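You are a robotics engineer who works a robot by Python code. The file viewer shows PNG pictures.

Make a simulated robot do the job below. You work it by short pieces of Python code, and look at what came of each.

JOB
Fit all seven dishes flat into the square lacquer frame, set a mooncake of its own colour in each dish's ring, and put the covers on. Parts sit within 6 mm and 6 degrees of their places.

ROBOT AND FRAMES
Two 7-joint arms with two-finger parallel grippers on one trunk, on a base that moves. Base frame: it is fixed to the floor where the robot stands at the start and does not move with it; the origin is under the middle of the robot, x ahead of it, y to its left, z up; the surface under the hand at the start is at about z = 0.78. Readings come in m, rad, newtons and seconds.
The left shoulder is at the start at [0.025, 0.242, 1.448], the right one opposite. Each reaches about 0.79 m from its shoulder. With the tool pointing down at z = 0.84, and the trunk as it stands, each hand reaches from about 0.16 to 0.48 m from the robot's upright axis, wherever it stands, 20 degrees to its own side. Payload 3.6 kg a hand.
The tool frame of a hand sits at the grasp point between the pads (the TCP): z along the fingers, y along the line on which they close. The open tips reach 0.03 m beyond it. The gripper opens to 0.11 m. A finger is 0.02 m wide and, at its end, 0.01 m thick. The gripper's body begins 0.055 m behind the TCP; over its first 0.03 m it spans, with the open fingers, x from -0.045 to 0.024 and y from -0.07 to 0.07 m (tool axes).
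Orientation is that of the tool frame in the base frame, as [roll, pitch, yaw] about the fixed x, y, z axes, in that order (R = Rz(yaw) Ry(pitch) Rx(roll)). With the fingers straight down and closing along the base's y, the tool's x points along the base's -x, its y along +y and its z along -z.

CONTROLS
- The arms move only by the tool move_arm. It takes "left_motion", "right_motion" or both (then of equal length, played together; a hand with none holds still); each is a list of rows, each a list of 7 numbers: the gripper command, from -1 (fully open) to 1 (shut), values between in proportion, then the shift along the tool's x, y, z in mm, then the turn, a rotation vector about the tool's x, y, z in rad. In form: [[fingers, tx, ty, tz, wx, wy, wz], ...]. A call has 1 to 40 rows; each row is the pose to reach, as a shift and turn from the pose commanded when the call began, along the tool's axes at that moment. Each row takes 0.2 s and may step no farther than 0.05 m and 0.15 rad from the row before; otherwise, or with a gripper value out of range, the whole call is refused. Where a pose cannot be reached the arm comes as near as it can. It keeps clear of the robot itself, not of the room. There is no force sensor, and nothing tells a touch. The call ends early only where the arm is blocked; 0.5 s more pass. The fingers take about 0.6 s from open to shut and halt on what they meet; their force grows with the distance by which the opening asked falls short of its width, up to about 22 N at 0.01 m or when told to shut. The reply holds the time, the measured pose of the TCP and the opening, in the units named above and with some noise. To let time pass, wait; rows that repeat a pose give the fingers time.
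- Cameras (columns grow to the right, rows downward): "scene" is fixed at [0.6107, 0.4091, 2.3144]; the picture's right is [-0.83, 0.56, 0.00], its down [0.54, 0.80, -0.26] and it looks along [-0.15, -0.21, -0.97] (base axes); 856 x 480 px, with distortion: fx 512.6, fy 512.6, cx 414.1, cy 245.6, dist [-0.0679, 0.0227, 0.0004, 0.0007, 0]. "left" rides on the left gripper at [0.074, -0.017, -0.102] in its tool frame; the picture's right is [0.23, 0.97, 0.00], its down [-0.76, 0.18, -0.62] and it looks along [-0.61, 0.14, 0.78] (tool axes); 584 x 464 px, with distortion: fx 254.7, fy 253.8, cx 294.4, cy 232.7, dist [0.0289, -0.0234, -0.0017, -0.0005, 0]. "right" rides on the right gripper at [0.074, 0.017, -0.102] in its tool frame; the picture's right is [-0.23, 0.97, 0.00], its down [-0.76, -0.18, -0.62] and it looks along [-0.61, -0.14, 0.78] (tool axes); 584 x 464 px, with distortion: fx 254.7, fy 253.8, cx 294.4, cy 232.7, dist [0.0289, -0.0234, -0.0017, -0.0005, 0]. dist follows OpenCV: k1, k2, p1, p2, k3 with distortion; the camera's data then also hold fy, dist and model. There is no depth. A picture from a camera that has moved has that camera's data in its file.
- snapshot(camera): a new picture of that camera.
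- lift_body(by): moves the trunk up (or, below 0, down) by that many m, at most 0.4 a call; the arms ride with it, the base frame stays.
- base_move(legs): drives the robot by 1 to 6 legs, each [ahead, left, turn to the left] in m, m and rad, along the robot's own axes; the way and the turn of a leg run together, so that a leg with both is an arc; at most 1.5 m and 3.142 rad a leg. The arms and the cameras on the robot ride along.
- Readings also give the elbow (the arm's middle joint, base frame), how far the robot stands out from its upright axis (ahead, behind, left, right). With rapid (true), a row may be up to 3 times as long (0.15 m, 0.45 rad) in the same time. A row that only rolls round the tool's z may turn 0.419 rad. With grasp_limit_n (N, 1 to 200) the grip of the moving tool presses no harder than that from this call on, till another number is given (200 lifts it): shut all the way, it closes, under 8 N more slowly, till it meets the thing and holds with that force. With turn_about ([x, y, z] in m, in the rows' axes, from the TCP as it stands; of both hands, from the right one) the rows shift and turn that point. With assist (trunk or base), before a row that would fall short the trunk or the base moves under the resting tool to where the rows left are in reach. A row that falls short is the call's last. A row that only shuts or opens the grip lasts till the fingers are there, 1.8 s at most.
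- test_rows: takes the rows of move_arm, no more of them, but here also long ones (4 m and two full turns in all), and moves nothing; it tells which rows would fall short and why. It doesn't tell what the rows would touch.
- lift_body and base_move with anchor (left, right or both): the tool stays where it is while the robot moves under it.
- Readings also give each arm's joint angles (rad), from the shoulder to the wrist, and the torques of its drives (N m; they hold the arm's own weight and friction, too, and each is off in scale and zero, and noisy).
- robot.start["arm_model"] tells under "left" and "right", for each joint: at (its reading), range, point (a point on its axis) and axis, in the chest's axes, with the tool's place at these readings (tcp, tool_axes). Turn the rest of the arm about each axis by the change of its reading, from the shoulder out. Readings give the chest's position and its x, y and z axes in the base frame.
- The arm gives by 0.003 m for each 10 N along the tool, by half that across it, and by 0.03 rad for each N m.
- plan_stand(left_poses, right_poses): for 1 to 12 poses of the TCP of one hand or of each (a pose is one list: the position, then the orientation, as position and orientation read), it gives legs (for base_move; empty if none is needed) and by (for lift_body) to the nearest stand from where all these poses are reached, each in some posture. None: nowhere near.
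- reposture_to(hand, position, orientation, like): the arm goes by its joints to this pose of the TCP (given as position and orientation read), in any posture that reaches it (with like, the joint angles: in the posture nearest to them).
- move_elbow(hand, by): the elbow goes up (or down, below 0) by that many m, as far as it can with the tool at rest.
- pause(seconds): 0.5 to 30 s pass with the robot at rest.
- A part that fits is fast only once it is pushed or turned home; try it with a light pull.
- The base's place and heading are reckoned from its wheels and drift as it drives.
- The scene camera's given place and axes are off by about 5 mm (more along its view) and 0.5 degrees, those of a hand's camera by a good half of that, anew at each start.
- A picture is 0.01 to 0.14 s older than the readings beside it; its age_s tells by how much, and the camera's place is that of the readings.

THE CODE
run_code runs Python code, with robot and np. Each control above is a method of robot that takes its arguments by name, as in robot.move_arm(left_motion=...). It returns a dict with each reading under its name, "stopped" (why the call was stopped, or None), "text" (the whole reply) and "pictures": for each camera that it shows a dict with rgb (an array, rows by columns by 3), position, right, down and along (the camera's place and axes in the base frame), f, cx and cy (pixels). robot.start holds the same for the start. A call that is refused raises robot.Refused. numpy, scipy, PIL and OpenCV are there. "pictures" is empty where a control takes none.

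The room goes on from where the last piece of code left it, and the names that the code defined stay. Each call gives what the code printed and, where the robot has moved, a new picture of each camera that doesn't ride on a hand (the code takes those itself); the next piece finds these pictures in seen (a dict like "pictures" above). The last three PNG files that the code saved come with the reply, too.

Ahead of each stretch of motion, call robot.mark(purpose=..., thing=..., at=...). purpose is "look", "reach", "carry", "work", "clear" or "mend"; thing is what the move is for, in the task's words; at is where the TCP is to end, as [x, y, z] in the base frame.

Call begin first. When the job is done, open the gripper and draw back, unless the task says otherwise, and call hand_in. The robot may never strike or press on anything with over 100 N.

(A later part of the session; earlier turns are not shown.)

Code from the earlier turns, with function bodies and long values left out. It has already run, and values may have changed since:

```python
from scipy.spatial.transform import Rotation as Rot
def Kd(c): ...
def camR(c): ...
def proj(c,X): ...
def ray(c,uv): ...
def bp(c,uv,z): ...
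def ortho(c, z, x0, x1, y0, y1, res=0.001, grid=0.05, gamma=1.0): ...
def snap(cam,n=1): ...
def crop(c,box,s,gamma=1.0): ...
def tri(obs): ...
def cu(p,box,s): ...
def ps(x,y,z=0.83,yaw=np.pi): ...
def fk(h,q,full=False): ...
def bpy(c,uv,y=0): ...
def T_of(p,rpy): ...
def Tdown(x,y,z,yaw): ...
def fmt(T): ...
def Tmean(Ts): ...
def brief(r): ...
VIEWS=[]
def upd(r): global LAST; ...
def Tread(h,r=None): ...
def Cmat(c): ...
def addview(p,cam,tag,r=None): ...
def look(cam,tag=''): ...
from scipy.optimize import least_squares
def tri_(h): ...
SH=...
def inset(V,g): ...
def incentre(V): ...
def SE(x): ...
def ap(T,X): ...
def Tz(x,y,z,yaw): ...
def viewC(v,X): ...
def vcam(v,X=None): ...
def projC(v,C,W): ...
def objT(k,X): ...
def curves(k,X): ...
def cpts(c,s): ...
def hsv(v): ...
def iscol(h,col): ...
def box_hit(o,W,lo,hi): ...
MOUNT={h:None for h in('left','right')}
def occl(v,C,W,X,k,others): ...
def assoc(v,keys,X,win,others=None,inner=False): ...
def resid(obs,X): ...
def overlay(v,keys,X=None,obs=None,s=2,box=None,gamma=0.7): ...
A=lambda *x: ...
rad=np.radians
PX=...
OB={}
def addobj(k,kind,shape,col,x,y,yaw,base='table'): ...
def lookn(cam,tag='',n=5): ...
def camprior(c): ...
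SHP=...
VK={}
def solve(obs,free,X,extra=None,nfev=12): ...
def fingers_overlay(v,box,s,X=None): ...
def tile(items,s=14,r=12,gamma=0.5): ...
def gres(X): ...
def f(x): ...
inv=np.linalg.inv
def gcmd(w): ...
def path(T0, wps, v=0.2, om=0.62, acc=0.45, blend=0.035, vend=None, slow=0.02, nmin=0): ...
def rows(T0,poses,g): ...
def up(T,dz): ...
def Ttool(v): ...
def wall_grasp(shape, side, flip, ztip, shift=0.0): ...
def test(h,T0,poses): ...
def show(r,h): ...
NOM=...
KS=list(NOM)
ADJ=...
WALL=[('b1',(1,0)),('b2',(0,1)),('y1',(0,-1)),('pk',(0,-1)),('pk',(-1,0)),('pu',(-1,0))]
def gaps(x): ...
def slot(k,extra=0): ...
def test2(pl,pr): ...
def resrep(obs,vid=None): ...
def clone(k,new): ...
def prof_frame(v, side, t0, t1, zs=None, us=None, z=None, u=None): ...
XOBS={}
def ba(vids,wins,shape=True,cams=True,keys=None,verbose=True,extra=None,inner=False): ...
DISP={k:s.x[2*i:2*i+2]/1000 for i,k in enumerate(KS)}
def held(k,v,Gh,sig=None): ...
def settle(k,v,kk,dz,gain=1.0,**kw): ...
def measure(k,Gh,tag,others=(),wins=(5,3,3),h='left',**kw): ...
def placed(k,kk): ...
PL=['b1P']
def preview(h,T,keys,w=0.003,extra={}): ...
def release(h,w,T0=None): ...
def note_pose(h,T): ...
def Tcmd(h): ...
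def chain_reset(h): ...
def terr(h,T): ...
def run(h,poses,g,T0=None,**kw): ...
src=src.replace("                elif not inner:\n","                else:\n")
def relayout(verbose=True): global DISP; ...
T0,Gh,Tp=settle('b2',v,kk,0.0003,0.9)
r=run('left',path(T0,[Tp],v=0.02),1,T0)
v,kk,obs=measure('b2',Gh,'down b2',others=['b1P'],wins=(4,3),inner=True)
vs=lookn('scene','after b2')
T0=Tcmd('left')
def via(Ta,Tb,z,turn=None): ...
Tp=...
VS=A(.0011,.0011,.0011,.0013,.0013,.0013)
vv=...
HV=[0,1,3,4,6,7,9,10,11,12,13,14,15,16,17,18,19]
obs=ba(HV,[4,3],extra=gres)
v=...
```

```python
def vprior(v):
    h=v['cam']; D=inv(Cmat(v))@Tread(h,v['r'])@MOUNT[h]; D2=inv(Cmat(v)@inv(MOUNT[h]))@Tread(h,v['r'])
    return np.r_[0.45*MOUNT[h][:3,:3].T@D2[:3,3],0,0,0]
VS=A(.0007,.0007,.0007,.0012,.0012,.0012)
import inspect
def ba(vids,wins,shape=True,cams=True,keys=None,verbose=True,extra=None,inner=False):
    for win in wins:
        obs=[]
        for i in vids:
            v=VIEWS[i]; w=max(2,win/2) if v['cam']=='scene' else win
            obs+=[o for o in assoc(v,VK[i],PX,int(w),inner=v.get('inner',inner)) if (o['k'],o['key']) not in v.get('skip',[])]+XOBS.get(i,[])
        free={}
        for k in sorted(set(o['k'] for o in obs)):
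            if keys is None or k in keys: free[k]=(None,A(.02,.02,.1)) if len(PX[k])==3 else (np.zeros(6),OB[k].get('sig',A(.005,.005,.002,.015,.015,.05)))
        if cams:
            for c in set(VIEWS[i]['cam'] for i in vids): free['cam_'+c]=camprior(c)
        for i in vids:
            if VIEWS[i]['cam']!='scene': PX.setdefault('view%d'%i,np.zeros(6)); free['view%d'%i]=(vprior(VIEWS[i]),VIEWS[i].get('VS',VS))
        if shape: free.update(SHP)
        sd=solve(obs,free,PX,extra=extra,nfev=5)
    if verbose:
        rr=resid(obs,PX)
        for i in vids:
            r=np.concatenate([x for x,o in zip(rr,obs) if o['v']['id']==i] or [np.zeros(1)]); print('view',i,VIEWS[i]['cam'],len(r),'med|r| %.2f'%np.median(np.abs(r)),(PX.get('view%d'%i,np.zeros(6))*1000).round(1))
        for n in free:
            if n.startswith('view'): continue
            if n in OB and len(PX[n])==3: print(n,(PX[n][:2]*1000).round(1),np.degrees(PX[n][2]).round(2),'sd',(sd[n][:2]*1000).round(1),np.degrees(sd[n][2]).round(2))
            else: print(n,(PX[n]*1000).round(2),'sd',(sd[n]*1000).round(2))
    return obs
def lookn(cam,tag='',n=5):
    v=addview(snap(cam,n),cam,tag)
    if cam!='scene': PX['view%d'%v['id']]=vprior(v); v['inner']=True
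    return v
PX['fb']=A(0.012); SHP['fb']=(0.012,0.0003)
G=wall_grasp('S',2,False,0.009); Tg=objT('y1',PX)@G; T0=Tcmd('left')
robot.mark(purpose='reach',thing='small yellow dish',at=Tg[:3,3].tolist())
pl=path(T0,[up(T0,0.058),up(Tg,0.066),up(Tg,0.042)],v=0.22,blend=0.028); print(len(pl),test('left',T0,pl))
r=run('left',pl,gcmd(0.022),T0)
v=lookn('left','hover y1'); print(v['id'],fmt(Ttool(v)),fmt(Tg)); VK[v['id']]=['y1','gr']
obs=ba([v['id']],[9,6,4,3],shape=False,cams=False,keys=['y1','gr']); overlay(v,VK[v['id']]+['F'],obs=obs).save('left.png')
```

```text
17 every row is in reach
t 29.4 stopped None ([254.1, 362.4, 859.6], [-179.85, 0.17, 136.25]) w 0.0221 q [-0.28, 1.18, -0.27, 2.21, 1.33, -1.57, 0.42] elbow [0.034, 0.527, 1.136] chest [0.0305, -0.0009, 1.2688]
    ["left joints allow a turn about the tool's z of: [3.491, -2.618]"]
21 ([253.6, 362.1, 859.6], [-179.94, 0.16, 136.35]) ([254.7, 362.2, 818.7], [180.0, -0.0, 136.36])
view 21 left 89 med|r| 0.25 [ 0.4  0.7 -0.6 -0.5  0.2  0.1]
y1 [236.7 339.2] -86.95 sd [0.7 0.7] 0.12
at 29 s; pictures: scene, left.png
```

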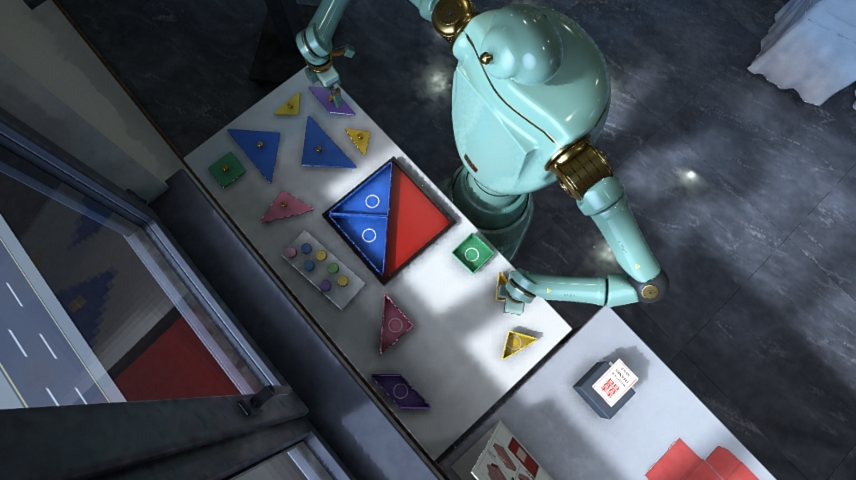

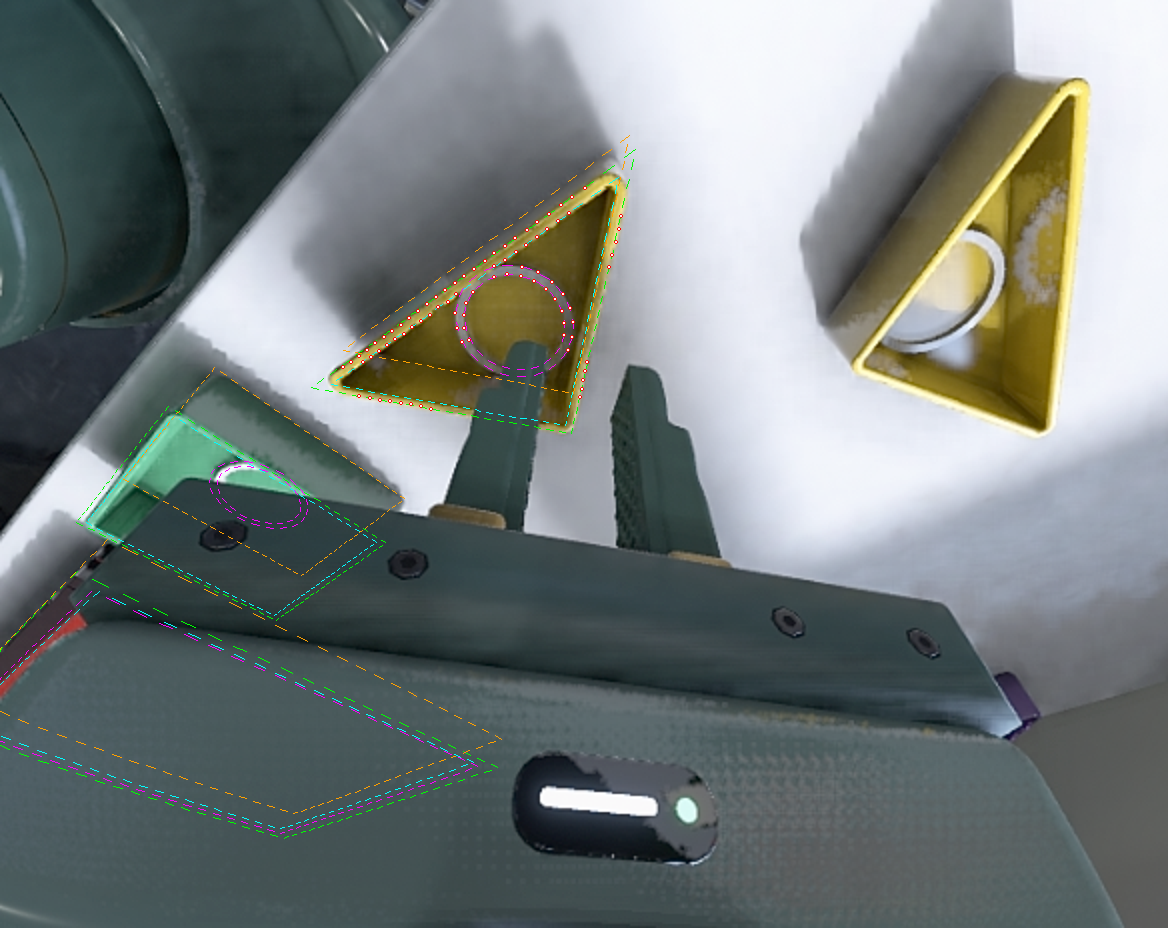

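```python
src=src.replace("        bad|=box_hit(o,Wt,np.array([-0.045,-0.078,-0.09]),np.array([0.026,0.078,-0.05]))",
"""        uv=projC(v,C,W); B=np.array(BODY[h]); bad|=uv[:,1]>np.interp(uv[:,0],B[:,0],B[:,1])-4
        for sg in(1,-1):
            ys=sorted([sg*(w-0.002),sg*(w+0.026)]); bad|=box_hit(o,Wt,np.array([-0.018,ys[0],-0.07]),np.array([0.018,ys[1],-0.043]))""")
src+="\nBODY={'left':[(0,335),(33,315),(35,296),(90,238),(472,300),(510,360),(560,455),(584,470)],'right':[(0,470),(25,460),(70,372),(108,312),(495,250),(552,315),(584,360)]}\n"
exec(src)
def fixed_disp(k):
    V,an=NOM[k]; D=inv(objT('F',PX))@objT(k+'P',PX); return (D[:2,3]-(np.mean(V,0)-2)*PX['a'][0])*1000
def edge_gaps(k,T):
    # true gaps (mm, at both ends of each shared stretch) of dish k at pose T to placed dishes and the frame's walls
    TFi=inv(objT('F',PX)); out={}
    def poly(kk,TT): V,N=inset(SH[OB[kk]['shape']]*PX['a'][0],PX['g'][0]); D=TFi@TT; return ap(D,np.c_[V,0*V[:,0]])[:,:2],N@D[:2,:2].T
    V,N=poly(k,T); adj=[(b_,np.array(n)) for a_,b_,n in ADJ if a_==k]+[(a_,-np.array(n)) for a_,b_,n in ADJ if b_==k]
    for j,n in adj:
        if j+'P' not in PL: continue
        U,M=poly(j,objT(j+'P',PX)); i=np.argmax(N@n); m=np.argmin(M@n); e=np.array([-n[1],n[0]])
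        A_=V[[i,(i+1)%len(V)]]; B_=U[[(m+1)%len(U),m]]; lo=max((A_@e)[0],(B_@e)[0])+.006; hi=min((A_@e)[1],(B_@e)[1])-.006
        out[j]=np.array([np.interp(t,B_@e,B_@n)-np.interp(t,A_@e,A_@n) for t in(lo,hi)])*1000
    for j,n in WALL:
        if j==k:
            i=np.argmax(N@np.array(n)); out['wall%d%d'%n]=(PX['Wi'][0]-V[[i,(i+1)%len(V)]]@np.array(n))*1000
    return out
def aim(k,want):
    # set DISP/ROT of k so that the gaps come nearest to those wanted (dict or number)
    def f(x):
        DISP[k]=x[:2]/1000; ROT[k]=x[2]; g=edge_gaps(k,slot(k))
        return np.r_[np.concatenate([g[j]-(want.get(j,want.get('*')) if isinstance(want,dict) else want) for j in g]),0.02*x]
    x=least_squares(f,np.zeros(3)).x; f(x); print('aim',k,x.round(2),{j:g.round(1).tolist() for j,g in edge_gaps(k,slot(k)).items()})
ROT={k:0.0 for k in KS}
def slot(k):
    V,an=NOM[k]; c=(np.mean(V,0)-2)*PX['a'][0]+DISP[k]; return objT('F',PX)@Tz(c[0],c[1],PX['fb'][0],rad(an+ROT[k]))
def measure(k,Gh,tag,others=(),wins=(9,6,4,3),h='left',v=None,**kw):
    v=v or lookn(h,tag); v.update(kw); kk=held(k,v,Gh); VK[v['id']]=['F',kk]+list(others)
    ba([v['id']],(4,3),shape=False,cams=False,keys=[kk],verbose=False) if False else None
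    obs=ba([v['id']],wins,shape=False,cams=False,keys=[kk],verbose=False); rr=np.concatenate(resid(obs,PX))
    print('view',v['id'],'n',len(rr),'med %.2f'%np.median(np.abs(rr)),'corr',(PX['view%d'%v['id']]*1000).round(1),'tool',fmt(Ttool(v)),[(o['k'],)+o['key']+(len(o['s']),) for o in obs if o['k']!=kk])
    D=inv(slot(k))@objT(kk,PX); print('  off slot (local)',fmt(D),' uv',((objT('F',PX)[:3,:3].T@(objT(kk,PX)[:3,3]-slot(k)[:3,3]))*1000).round(1),'inhand',fmt(inv(objT(kk,PX))@Ttool(v)))
    print('  gaps',{j:g.round(1).tolist() for j,g in edge_gaps(k,objT(kk,PX)).items()}); note_pose(h,Ttool(v)); print('  ',terr(h,Ttool(v)))
    return v,kk,obs
def grasp_dish(k,G,v,w,seen_=()):
    note_pose('left',Ttool(v)); T0=Ttool(v); Tg=objT(k,PX)@G
    pl=path(T0,[up(Tg,0.028),Tg],v=0.1,blend=0.006,vend=0.05)
    r=run('left',pl+[Tg],[gcmd(w)]*len(pl)+[1],T0)
    v=lookn('left','grip '+k); VK[v['id']]=[clone(k,k+'_g')]+list(seen_)
    obs=ba([v['id']],[8,5,4,3],shape=False,cams=False,keys=[k+'_g']); note_pose('left',Ttool(v))
    Gh=inv(objT(k+'_g',PX))@Ttool(v); print(v['id'],fmt(Ttool(v)),fmt(Tg),'Gh',fmt(Gh),fmt(G)); return v,Gh,obs,r
v,Gh,obs,r=grasp_dish('y1',G,v,0.022,['y2']); overlay(v,VK[v['id']],obs=obs).save('right.png')
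assert 0.002<r['left_width']<0.005 and np.linalg.norm(Gh[:3,3]-G[:3,3])<0.004
aim('y1',3.0); Tp=slot('y1')@Gh
robot.mark(purpose='carry',thing='small yellow dish',at=Tp[:3,3].tolist())
T0=Tcmd('left'); pl=path(T0,[up(T0,0.075),up(Tp,0.062),up(Tp,0.036)],v=0.2,blend=0.03); tt=test('left',T0,pl); print(tt); assert 'every' in tt
r=run('left',pl,1,T0)
v,kk,obs=measure('y1',Gh,'hover slot y1',others=PL)
overlay(v,VK[v['id']],obs=obs,s=3,box=(0,0,584,330)).save('left.png')
```

```text
t 31.1 stopped None ([258.4, 363.3, 817.4], [179.91, 0.11, 138.08]) w 0.0029 q [-0.23, 1.06, -0.35, 2.09, 1.23, -1.55, 0.37] elbow [0.025, 0.507, 1.106] chest [0.0305, -0.0008, 1.2688]
    ["left joints allow a turn about the tool's z of: [3.491, -3.316]"]
view 22 left 139 med|r| 0.22 [-1.  -0.6 -0.7  0.1 -1.  -0.6]
y1_g [237.1 341. ] -86.72 sd [0.2 0.2] 0.11
22 ([257.2, 362.0, 818.1], [179.8, 0.13, 138.25]) ([256.3, 361.1, 818.7], [180.0, 0.0, 138.05]) Gh ([-19.8, 21.3, 38.4], [179.8, 0.13, -135.03]) ([-20.8, 20.8, 39.0], [-180.0, 0.0, -135.0])
aim y1 [ 0.57 -0.42  0.09] {'b1': [3.2, 2.8], 'wall0-1': [2.9, 3.1]}
every row is in reach
t 34.7 stopped None ([320.1, -106.4, 866.6], [179.97, 0.57, 142.27]) w 0.0029 q [0.7, -0.15, -1.24, 1.46, 1.32, -2.21, 1.44] elbow [0.233, 0.166, 1.024] chest [0.0298, 0.0006, 1.2681]
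    ["left joints allow a turn about the tool's z of: [4.363, -0.873]"]
view 23 n 240 med 0.24 corr [ 0.1 -0.1  0.6  0.1  0.4 -2.2] tool ([321.7, -107.3, 866.0], [-179.88, 0.59, 142.41]) [('F', 'top', 1, 4), ('F', 'in', 0, 33), ('b1P', 'top', 0, 2), ('b1P', 'top', 1, 3), ('b1P', 'top', 2, 7), ('b1P', 'in', 2, 4), ('b2P', 'top', 0, 4), ('b2P', 'top', 1, 29), ('b2P', 'top', 2, 3), ('b2P', 'in', 1, 29), ('b2P', 'ro', 0, 19), ('b2P', 'ri', 0, 21)]
  off slot (local) ([0.4, 2.6, 35.8], [0.06, -0.64, -0.07])  uv [ 0.4  2.6 35.8] inhand ([-19.8, 21.1, 38.6], [179.71, 0.08, -135.06])
  gaps {'b1': [1.1, 0.7], 'wall0-1': [5.5, 5.6]}
   ('track err', [2.1, 0.2, -0.3, -8.6, -2.6, -1.9])
at 35 s; pictures: scene, right.png, left.png
```

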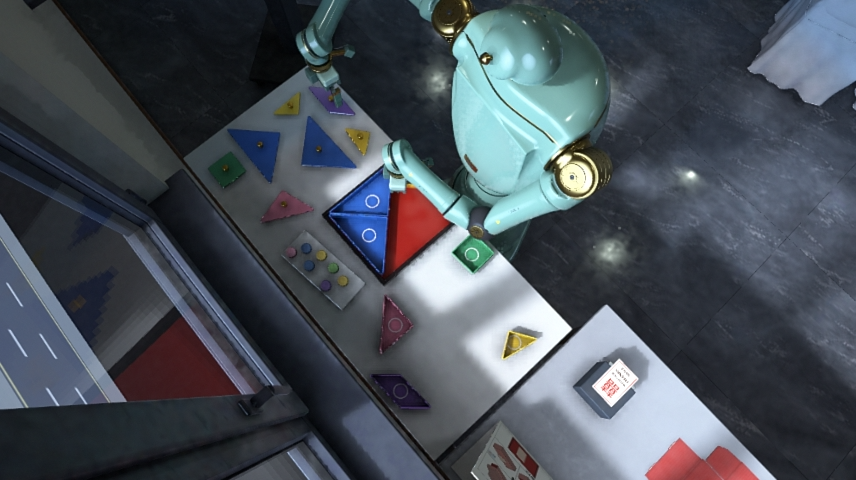

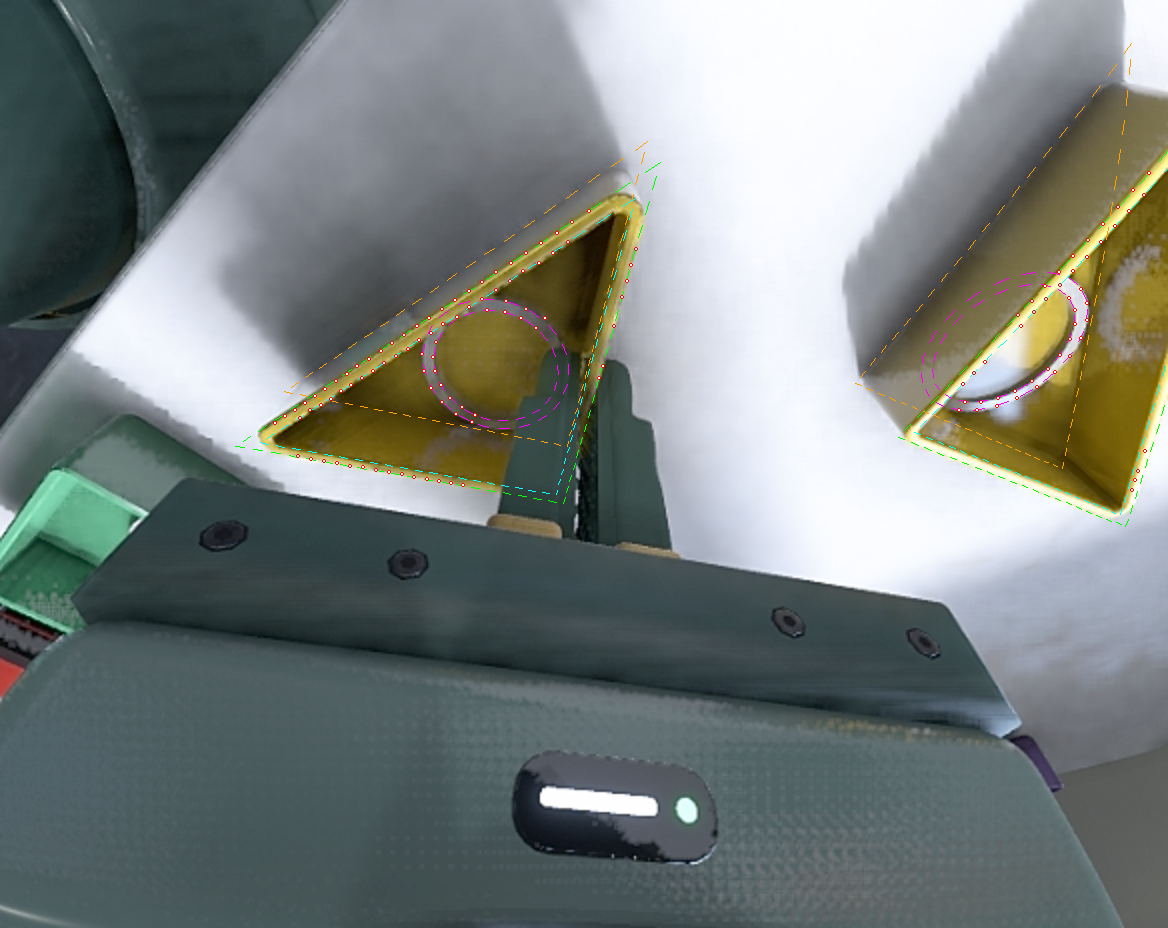

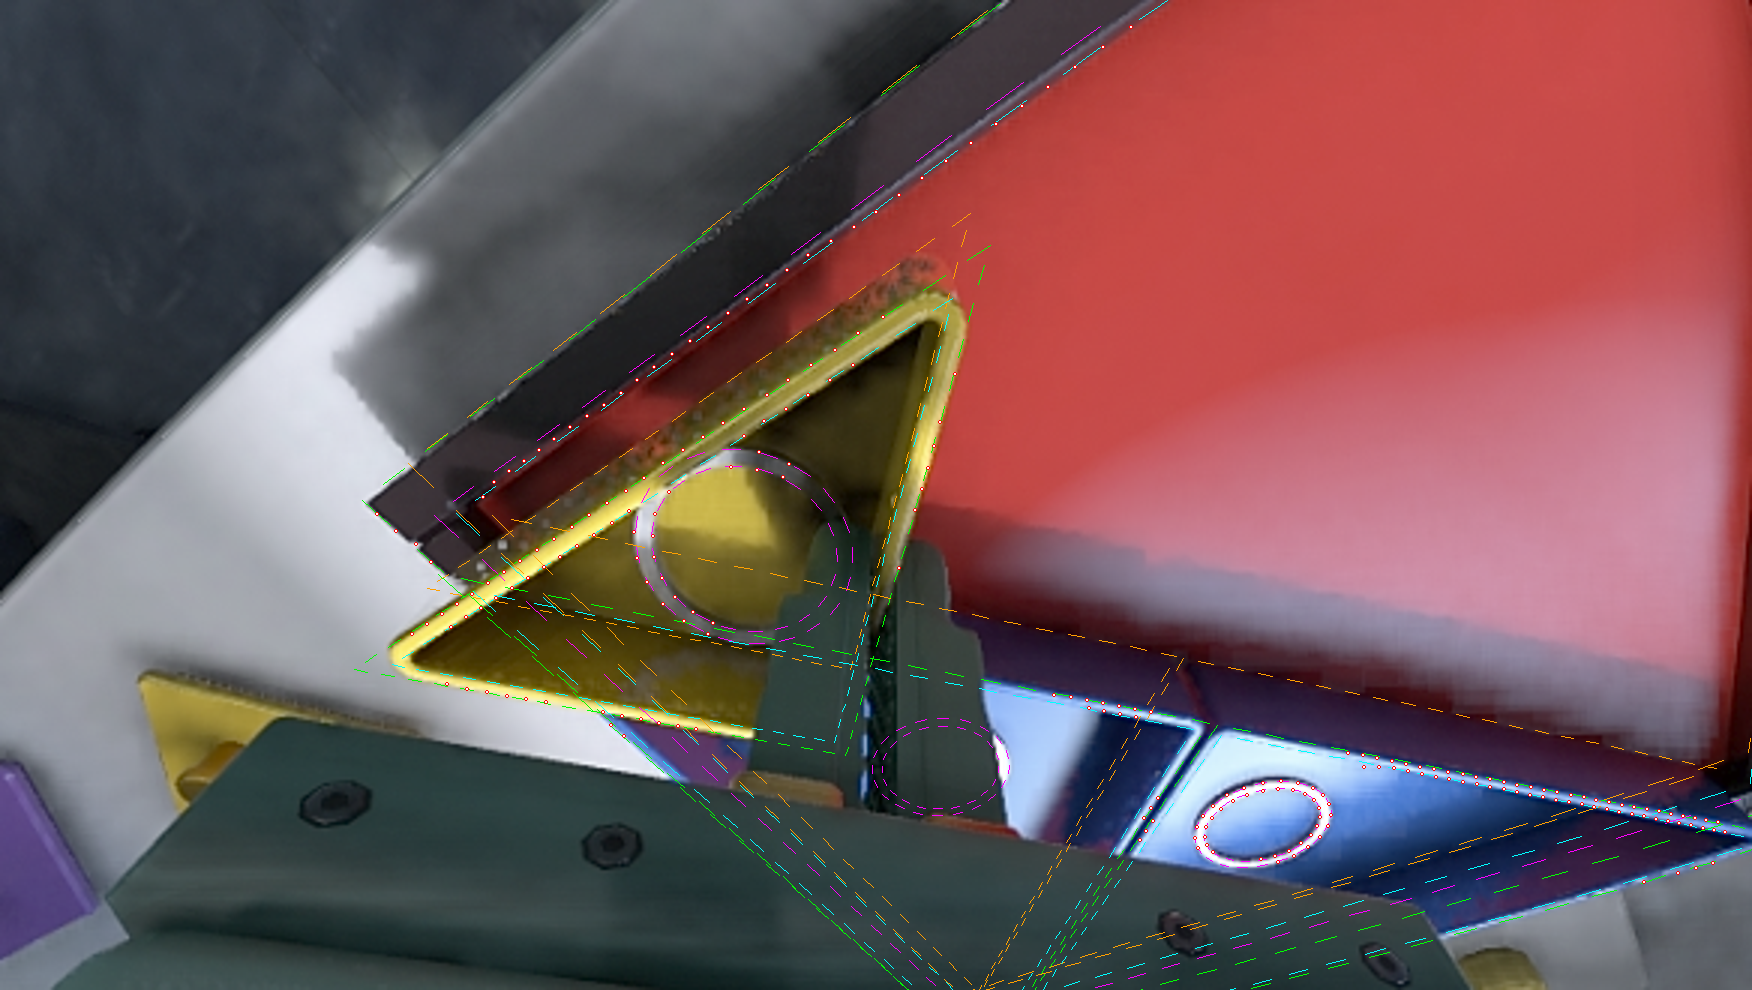

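```python
def lower(k,v,kk,dz=0.006,ztop=0.032,others=None):
    T0,Gh,Tp=settle(k,v,kk,0.0); h0=T0[2,3]-Tp[2,3]
    pl=path(T0,[up(Tp,min(ztop,h0-0.001)),up(Tp,dz)],v=0.05,blend=0.002,vend=0.035)
    r=run('left',pl,1,T0)
    v,kk,obs=measure(k,Gh,'low '+k,others=PL,wins=(7,5,3,3))
    overlay(v,VK[v['id']],obs=obs,s=3,box=(0,0,584,330)).save('left.png'); return v,kk
v,kk=lower('y1',v,kk)
```

```text
t 36.1 stopped None ([317.1, -107.2, 835.6], [179.56, -0.11, 142.72]) w 0.0029 q [0.67, -0.16, -1.28, 1.38, 1.22, -2.09, 1.36] elbow [0.224, 0.164, 1.019] chest [0.0299, 0.0002, 1.2681]
    ["left joints allow a turn about the tool's z of: [4.363, -0.698]"]
view 24 n 195 med 0.25 corr [ 0.4 -0.1  1.3  0.1 -0.3 -2. ] tool ([318.0, -108.3, 835.2], [179.56, -0.03, 142.99]) [('F', 'top', 1, 3), ('F', 'in', 0, 32), ('b1P', 'top', 2, 6), ('b1P', 'in', 2, 3), ('b2P', 'top', 0, 8), ('b2P', 'top', 1, 27), ('b2P', 'in', 1, 27), ('b2P', 'ro', 0, 5)]
  off slot (local) ([0.5, -1.1, 4.8], [-0.02, 0.12, 0.53])  uv [ 0.5 -1.1  4.8] inhand ([-19.7, 21.2, 38.6], [179.62, 0.07, -135.07])
  gaps {'b1': [3.1, 3.5], 'wall0-1': [1.2, 2.6]}
   ('track err', [0.8, -0.6, -1.3, -5.4, -2.3, 6.7])
at 36 s; pictures: scene, left.png
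```

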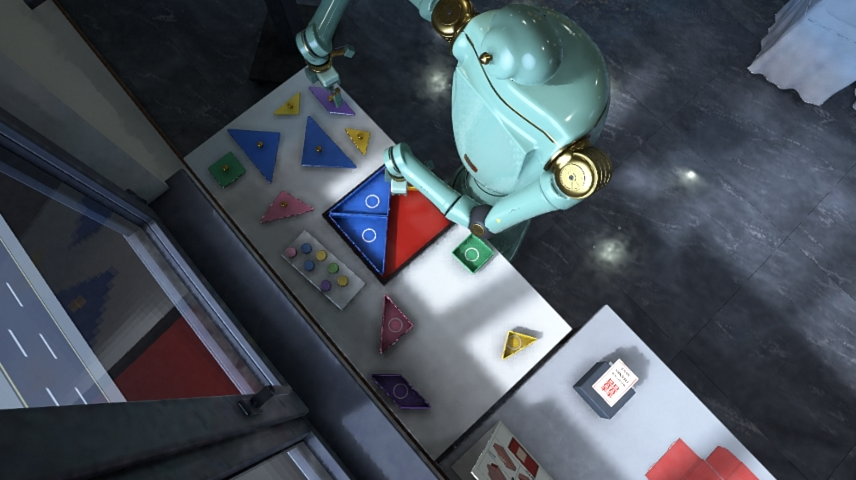

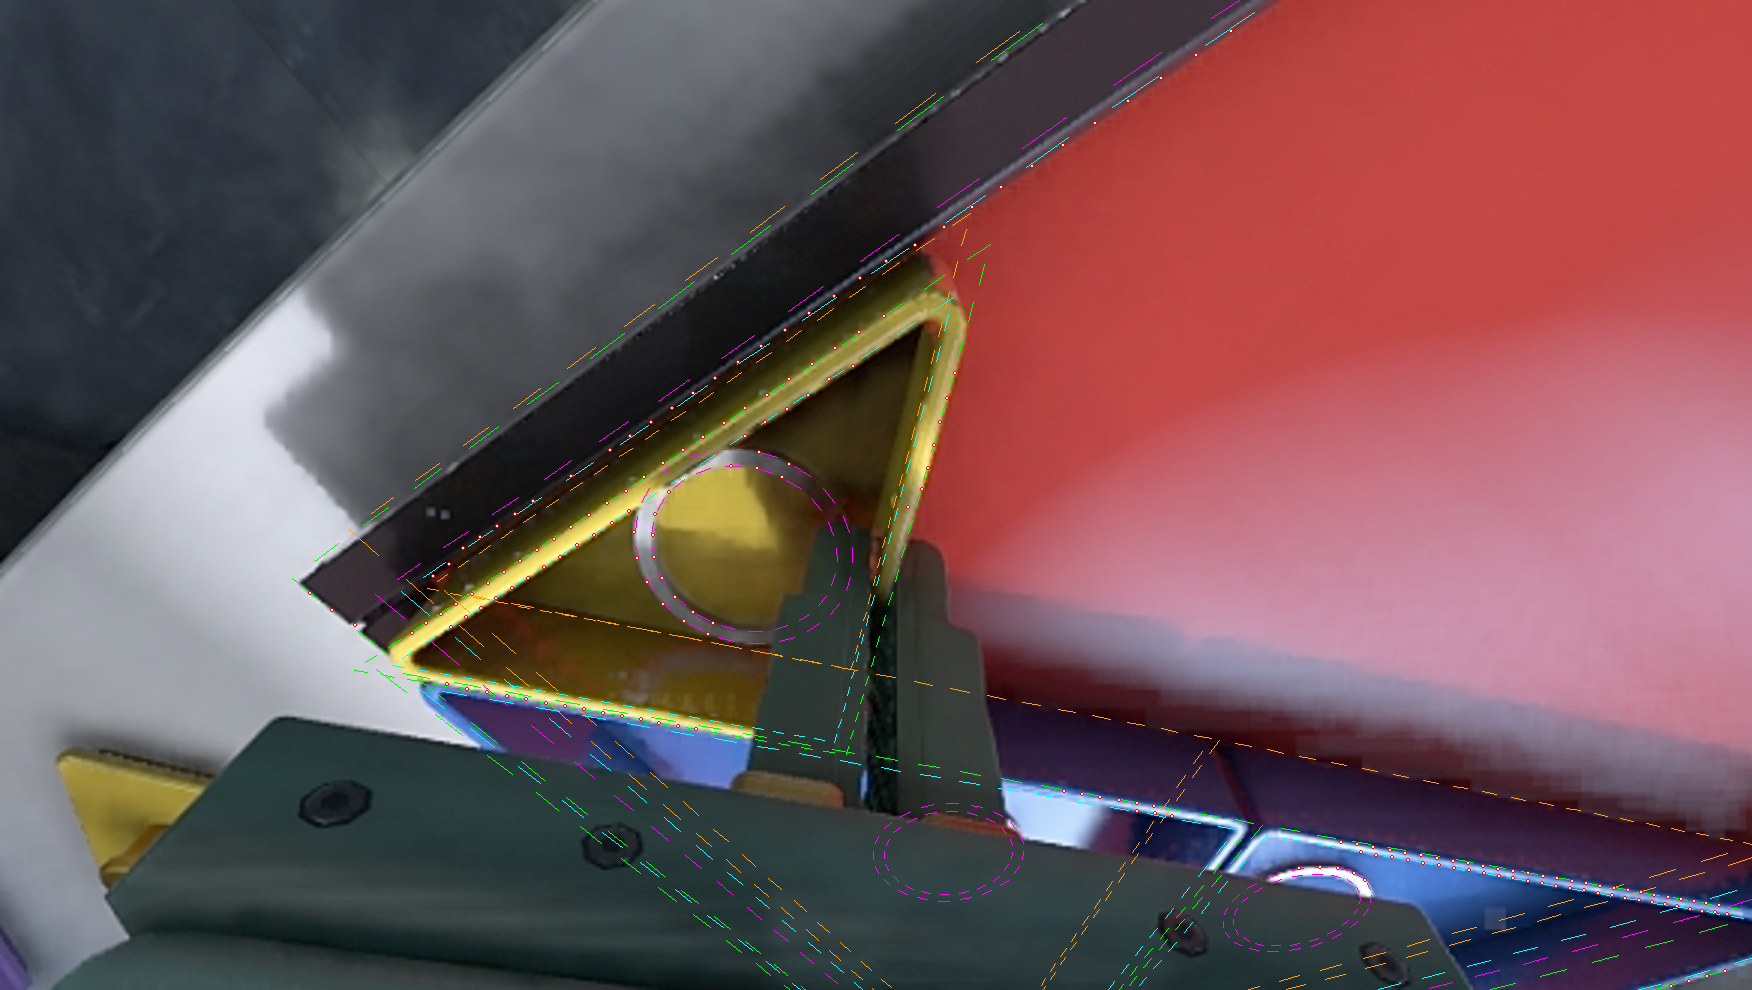

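```python
def setdown(k,v,kk,w,name,gain=0.9):
    T0,Gh,Tp=settle(k,v,kk,0.0003,gain)
    r=run('left',path(T0,[Tp],v=0.02),1,T0)
    v,kk,obs=measure(k,Gh,'down '+k,others=PL,wins=(6,4,3))
    D=inv(slot(k))@objT(kk,PX)
    if abs(D[2,3])>0.0025 or np.linalg.norm(D[:2,3])>0.003: print('NOT RELEASED'); overlay(v,VK[v['id']],obs=obs,s=3,box=(0,0,584,330)).save('left.png'); return v,kk
    robot.mark(purpose='clear',thing=name,at=up(Tp,0.05)[:3,3].tolist())
    release('left',w); placed(k,kk); PL.append(k+'P')
    vv=lookn('left','released '+k); VK[vv['id']]=['F']+PL; obs=ba([vv['id']],[6,4,3],shape=False,cams=False,keys=[k+'P']); note_pose('left',Ttool(vv))
    print('final',k,fixed_disp(k).round(1),{j:g.round(1).tolist() for j,g in edge_gaps(k,objT(k+'P',PX)).items()})
    overlay(vv,VK[vv['id']],obs=obs,s=3,box=(0,0,584,330)).save('left.png'); return vv,None
aim('y1',1.6); v,kk=setdown('y1',v,kk,0.020,'small yellow dish')
T0=Tcmd('left'); aim('gr',3.0)
for side in range(4):
    G=wall_grasp('Q',side,False,0.009); Tg=objT('gr',PX)@G; Gp=wall_grasp('Q',2,False,0.009); Tp=slot('gr')@Gp
    print(side,fmt(Tg),fmt(Tp),test('left',T0,[up(T0,.05),via(T0,Tg,0.88),up(Tg,.045),Tg,up(Tg,.06),via(Tg,Tp,0.89),up(Tp,.05),Tp])[:200])
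```

```text
aim y1 [ 3.97 -1.82  0.08] {'b1': [1.8, 1.4], 'wall0-1': [1.5, 1.7]}
t 36.8 stopped None ([318.0, -110.8, 831.6], [179.56, -0.17, 142.21]) w 0.0029 q [0.67, -0.17, -1.28, 1.35, 1.21, -2.07, 1.34] elbow [0.226, 0.163, 1.019] chest [0.0299, 0.0003, 1.2681]
    ["left joints allow a turn about the tool's z of: [4.363, -0.698]"]
view 25 n 198 med 0.25 corr [ 0.8 -0.2  0.7  0.3  0.3 -2.6] tool ([318.8, -111.0, 831.2], [179.61, -0.14, 142.43]) [('F', 'top', 1, 3), ('F', 'in', 0, 33), ('b1P', 'top', 2, 6), ('b1P', 'in', 2, 10), ('b2P', 'top', 0, 7), ('b2P', 'top', 1, 25), ('b2P', 'in', 1, 25), ('b2P', 'ro', 0, 3)]
  off slot (local) ([-0.2, 0.5, 0.6], [-0.14, 0.03, -0.09])  uv [-0.2  0.5  0.6] inhand ([-19.8, 21.1, 38.9], [179.53, -0.01, -135.0])
  gaps {'b1': [1.6, 1.2], 'wall0-1': [2.1, 2.1]}
   ('track err', [1.2, -0.6, -0.7, -3.0, 0.4, 5.8])
t 37.4 stopped None ([318.3, -111.3, 831.4], [179.56, -0.17, 142.21]) w 0.0201 q [0.67, -0.17, -1.28, 1.34, 1.21, -2.06, 1.34] elbow [0.225, 0.165, 1.02] chest [0.0298, 0.0003, 1.2681]
    ["left joints allow a turn about the tool's z of: [4.363, -0.698]"]
view 26 left 200 med|r| 0.31 [ 1.3 -0.2  0.2  0.5 -1.1 -2.3]
y1P [ 300.2 -132.5] -82.5 sd [0.1 0.2] 0.09
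final y1 [ 2.9 -1.3] {'b1': [2.2, 1.8], 'wall0-1': [2.1, 2.2]}
aim gr [ 0.66 -1.23  0.2 ] {'y1': [2.9, 3.1], 'b1': [3.1, 2.9]}
0 ([207.7, 176.7, 818.7], [180.0, 0.0, -80.33]) ([362.8, -22.5, 830.7], [180.0, 0.0, 142.64]) left hand would fall short: row 6, 7 (row 6: the arm would meet the robot's body; short by 0.09 m and 0.855 rad; another posture of the arm reaches the last pose; with assist the robot looks for a pla
1 ([259.8, 139.8, 818.7], [180.0, 0.0, 9.67]) ([362.8, -22.5, 830.7], [180.0, 0.0, 142.64]) every row is in reach
2 ([296.6, 191.9, 818.7], [180.0, 0.0, 99.67]) ([362.8, -22.5, 830.7], [180.0, 0.0, 142.64]) every row is in reach
3 ([244.6, 228.7, 818.7], [180.0, 0.0, -170.33]) ([362.8, -22.5, 830.7], [180.0, 0.0, 142.64]) every row is in reach
at 37 s; pictures: scene, left.png
```

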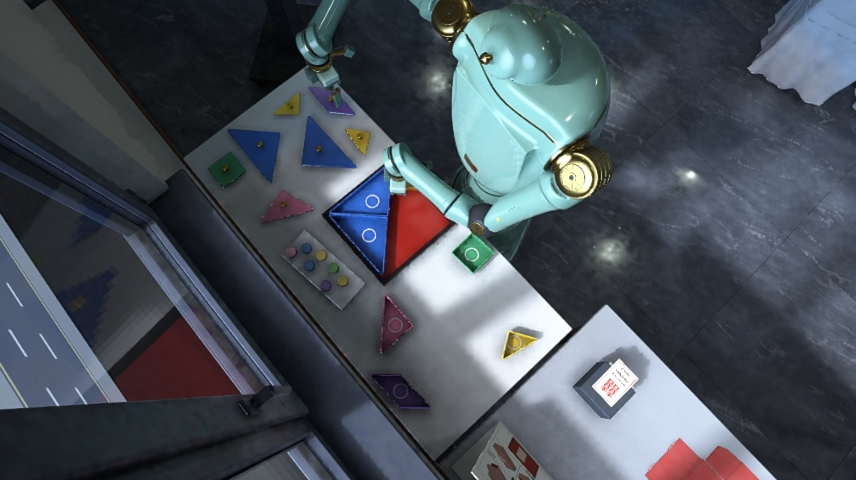

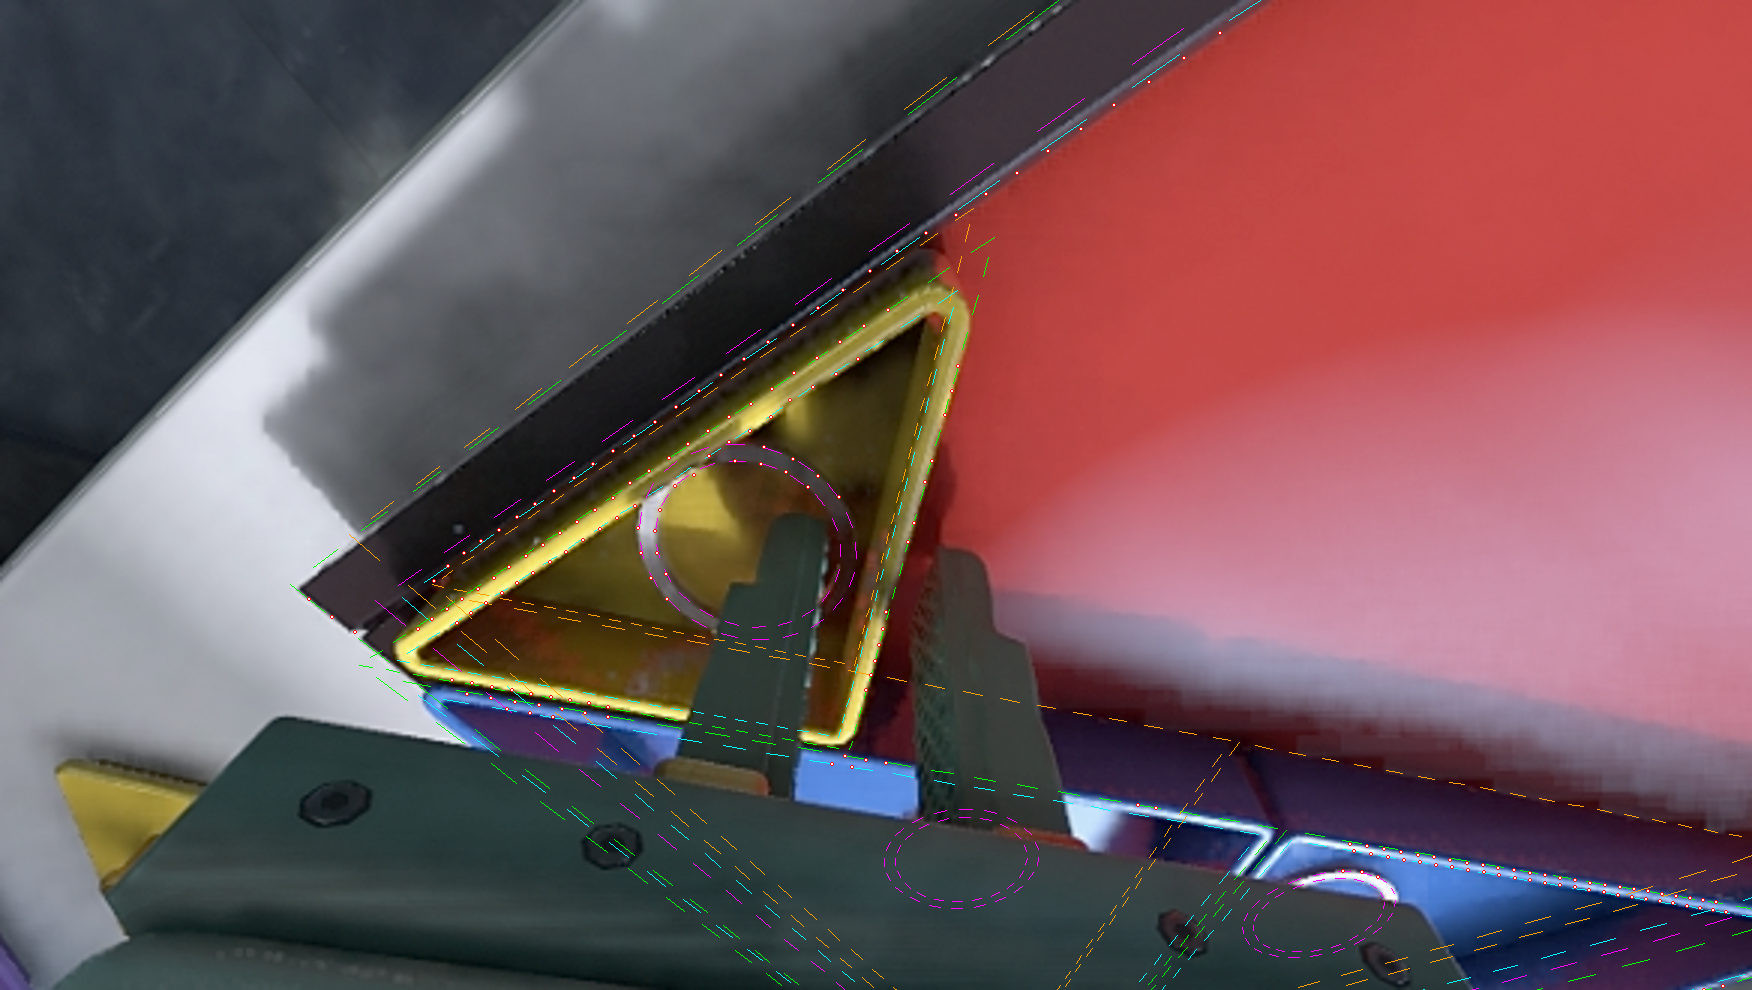

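```python
def reach_dish(k,G,w,name,seen_=(),mid=None):
    Tg=objT(k,PX)@G; T0=Tcmd('left')
    robot.mark(purpose='reach',thing=name,at=Tg[:3,3].tolist())
    pl=path(T0,[up(T0,0.056)]+([mid] if mid is not None else [])+[up(Tg,0.068),up(Tg,0.042)],v=0.22,blend=0.028); tt=test('left',T0,pl); print(len(pl),tt); assert 'every' in tt
    r=run('left',pl,gcmd(w),T0)
    v=lookn('left','hover '+k); print(v['id'],fmt(Ttool(v)),fmt(Tg)); VK[v['id']]=[k]+list(seen_); p0=PX[k].copy()
    obs=ba([v['id']],[9,6,4,3],shape=False,cams=False,keys=[k]); print('moved',((PX[k]-p0)*[1000,1000,57.3]).round(1)); overlay(v,VK[v['id']],obs=obs).save('left.png'); return v
G=wall_grasp('Q',2,False,0.009)
v=reach_dish('gr',G,0.020,'green square dish',['F','b1P','b2P','y1P'])
```

```text
11 every row is in reach
t 40.1 stopped None ([296.3, 191.3, 861.6], [179.91, 0.0, 99.47]) w 0.0201 q [0.39, 0.74, -0.93, 2.18, 1.39, -2.09, 0.38] elbow [0.139, 0.435, 1.035] chest [0.0297, 0.0005, 1.2681]
    ["left joints allow a turn about the tool's z of: [3.316, -3.142]"]
27 ([296.3, 191.8, 860.9], [179.87, 0.09, 99.6]) ([296.6, 191.9, 818.7], [180.0, 0.0, 99.67])
view 27 left 126 med|r| 0.20 [-0.1  0.6 -0.1 -0.3  0.1  0. ]
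gr [252.5 186.3] -80.02 sd [0.7 0.7] 0.16
moved [0.3 2.  0.3]
at 40 s; pictures: scene, left.png
```

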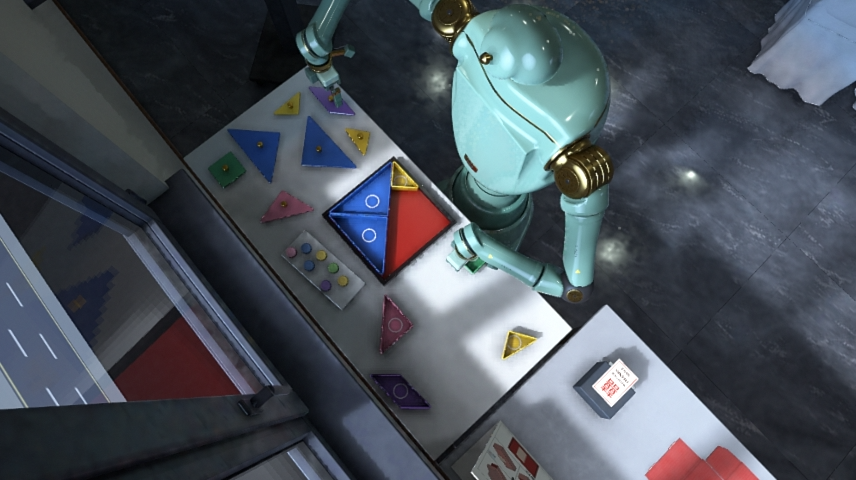

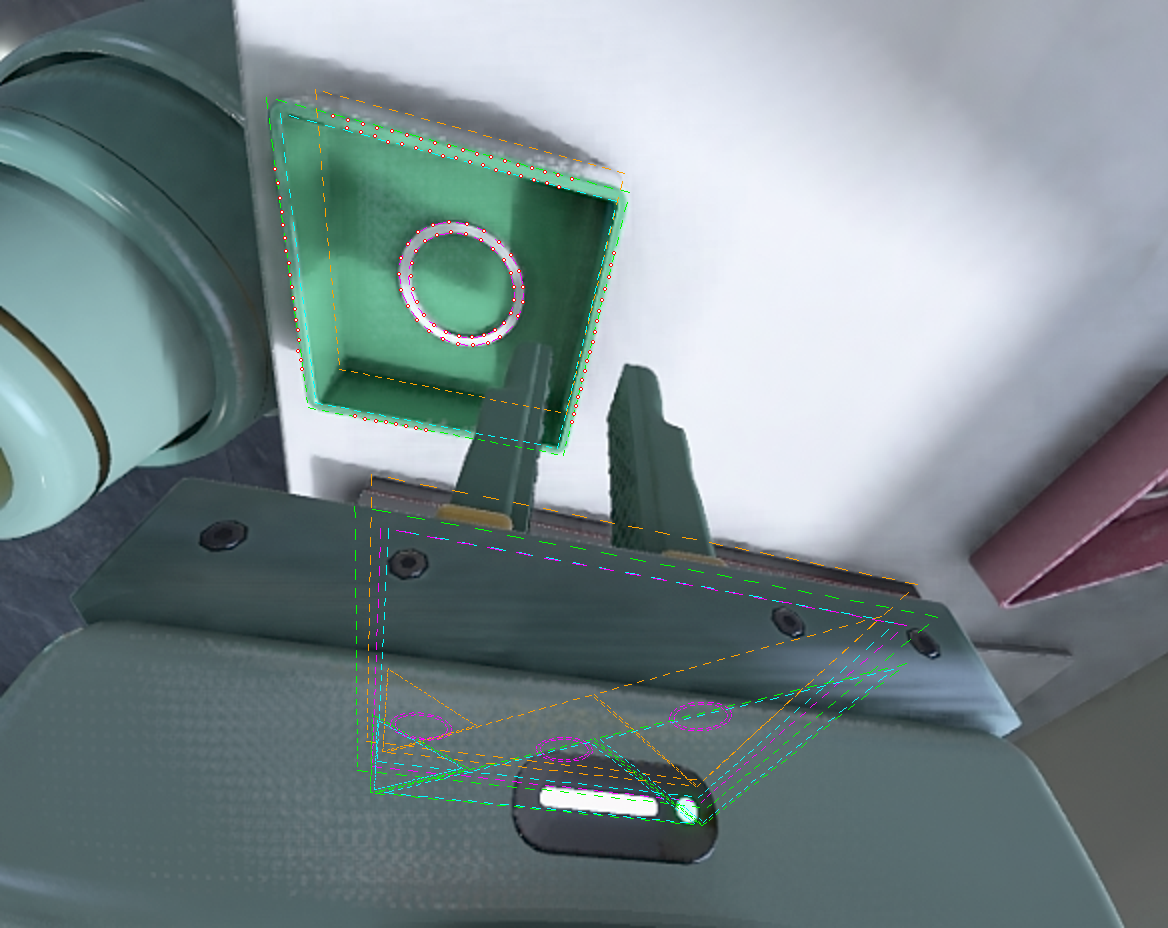

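```python
def pick_carry(k,G,v,w,name,want,seen_=(),mid=None):
    v,Gh,obs,r=grasp_dish(k,G,v,w,seen_); overlay(v,VK[v['id']],obs=obs).save('right.png')
    assert 0.002<r['left_width']<0.005 and np.linalg.norm(Gh[:3,3]-G[:3,3])<0.004
    aim(k,want); Tp=slot(k)@Gh
    robot.mark(purpose='carry',thing=name,at=Tp[:3,3].tolist())
    T0=Tcmd('left'); pl=path(T0,[up(T0,0.072)]+([mid] if mid is not None else [])+[up(Tp,0.062),up(Tp,0.036)],v=0.2,blend=0.028); tt=test('left',T0,pl); print(tt); assert 'every' in tt
    r=run('left',pl,1,T0)
    v,kk,obs=measure(k,Gh,'hover slot '+k,others=PL)
    overlay(v,VK[v['id']],obs=obs,s=3,box=(0,0,584,330)).save('left.png'); return v,kk
v,kk=pick_carry('gr',G,v,0.020,'green square dish',3.0)
```

```text
t 41.8 stopped None ([297.8, 193.7, 818.1], [-179.85, -0.4, 100.04]) w 0.0033 q [0.34, 0.71, -0.94, 2.05, 1.25, -1.95, 0.24] elbow [0.131, 0.429, 1.027] chest [0.0297, 0.0006, 1.2681]
    ["left joints allow a turn about the tool's z of: [3.316, -3.316]"]
view 28 left 99 med|r| 0.33 [-0.4 -0.6  0.7 -0.6  0.1  0. ]
gr_g [253.7 185.5] -80.34 sd [0.7 0.7] 0.14
28 ([298.2, 193.8, 818.6], [-179.83, -0.33, 100.06]) ([296.9, 194.1, 818.7], [180.0, 0.0, 99.98]) Gh ([-0.7, 45.3, 38.8], [-179.83, -0.33, -179.6]) ([0.0, 45.1, 39.0], [180.0, 0.0, 180.0])
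aim gr [ 0.66 -1.23  0.2 ] {'y1': [2.9, 3.1], 'b1': [3.1, 2.9]}
every row is in reach
t 44.2 stopped None ([361.9, -21.8, 865.7], [-179.62, -0.34, 143.01]) w 0.0033 q [0.7, 0.07, -1.13, 1.6, 1.41, -2.24, 1.35] elbow [0.24, 0.239, 1.016] chest [0.0299, 0.0006, 1.2682]
    ["left joints allow a turn about the tool's z of: [4.363, -1.745]"]
view 29 n 293 med 0.27 corr [ 0.2 -1.   0.2  0.3 -1.2 -1.7] tool ([363.1, -21.7, 866.0], [-179.63, -0.3, 143.17]) [('F', 'top', 0, 22), ('F', 'top', 2, 2), ('F', 'top', 3, 43), ('b1P', 'top', 0, 10), ('b1P', 'top', 2, 12), ('b1P', 'in', 2, 11), ('b2P', 'top', 1, 27), ('b2P', 'in', 1, 18), ('y1P', 'top', 0, 21), ('y1P', 'top', 1, 16), ('y1P', 'ro', 0, 7), ('y1P', 'ri', 0, 7)]
  off slot (local) ([0.1, 0.6, 36.0], [-0.14, -0.25, -0.02])  uv [-0.3  0.5 36. ] inhand ([-0.3, 45.2, 38.3], [-179.77, -0.55, -179.45])
  gaps {'y1': [3.5, 3.7], 'b1': [3.0, 2.8]}
   ('track err', [0.7, 0.1, -0.6, -3.1, 1.4, 2.2])
at 44 s; pictures: scene, right.png, left.png
```

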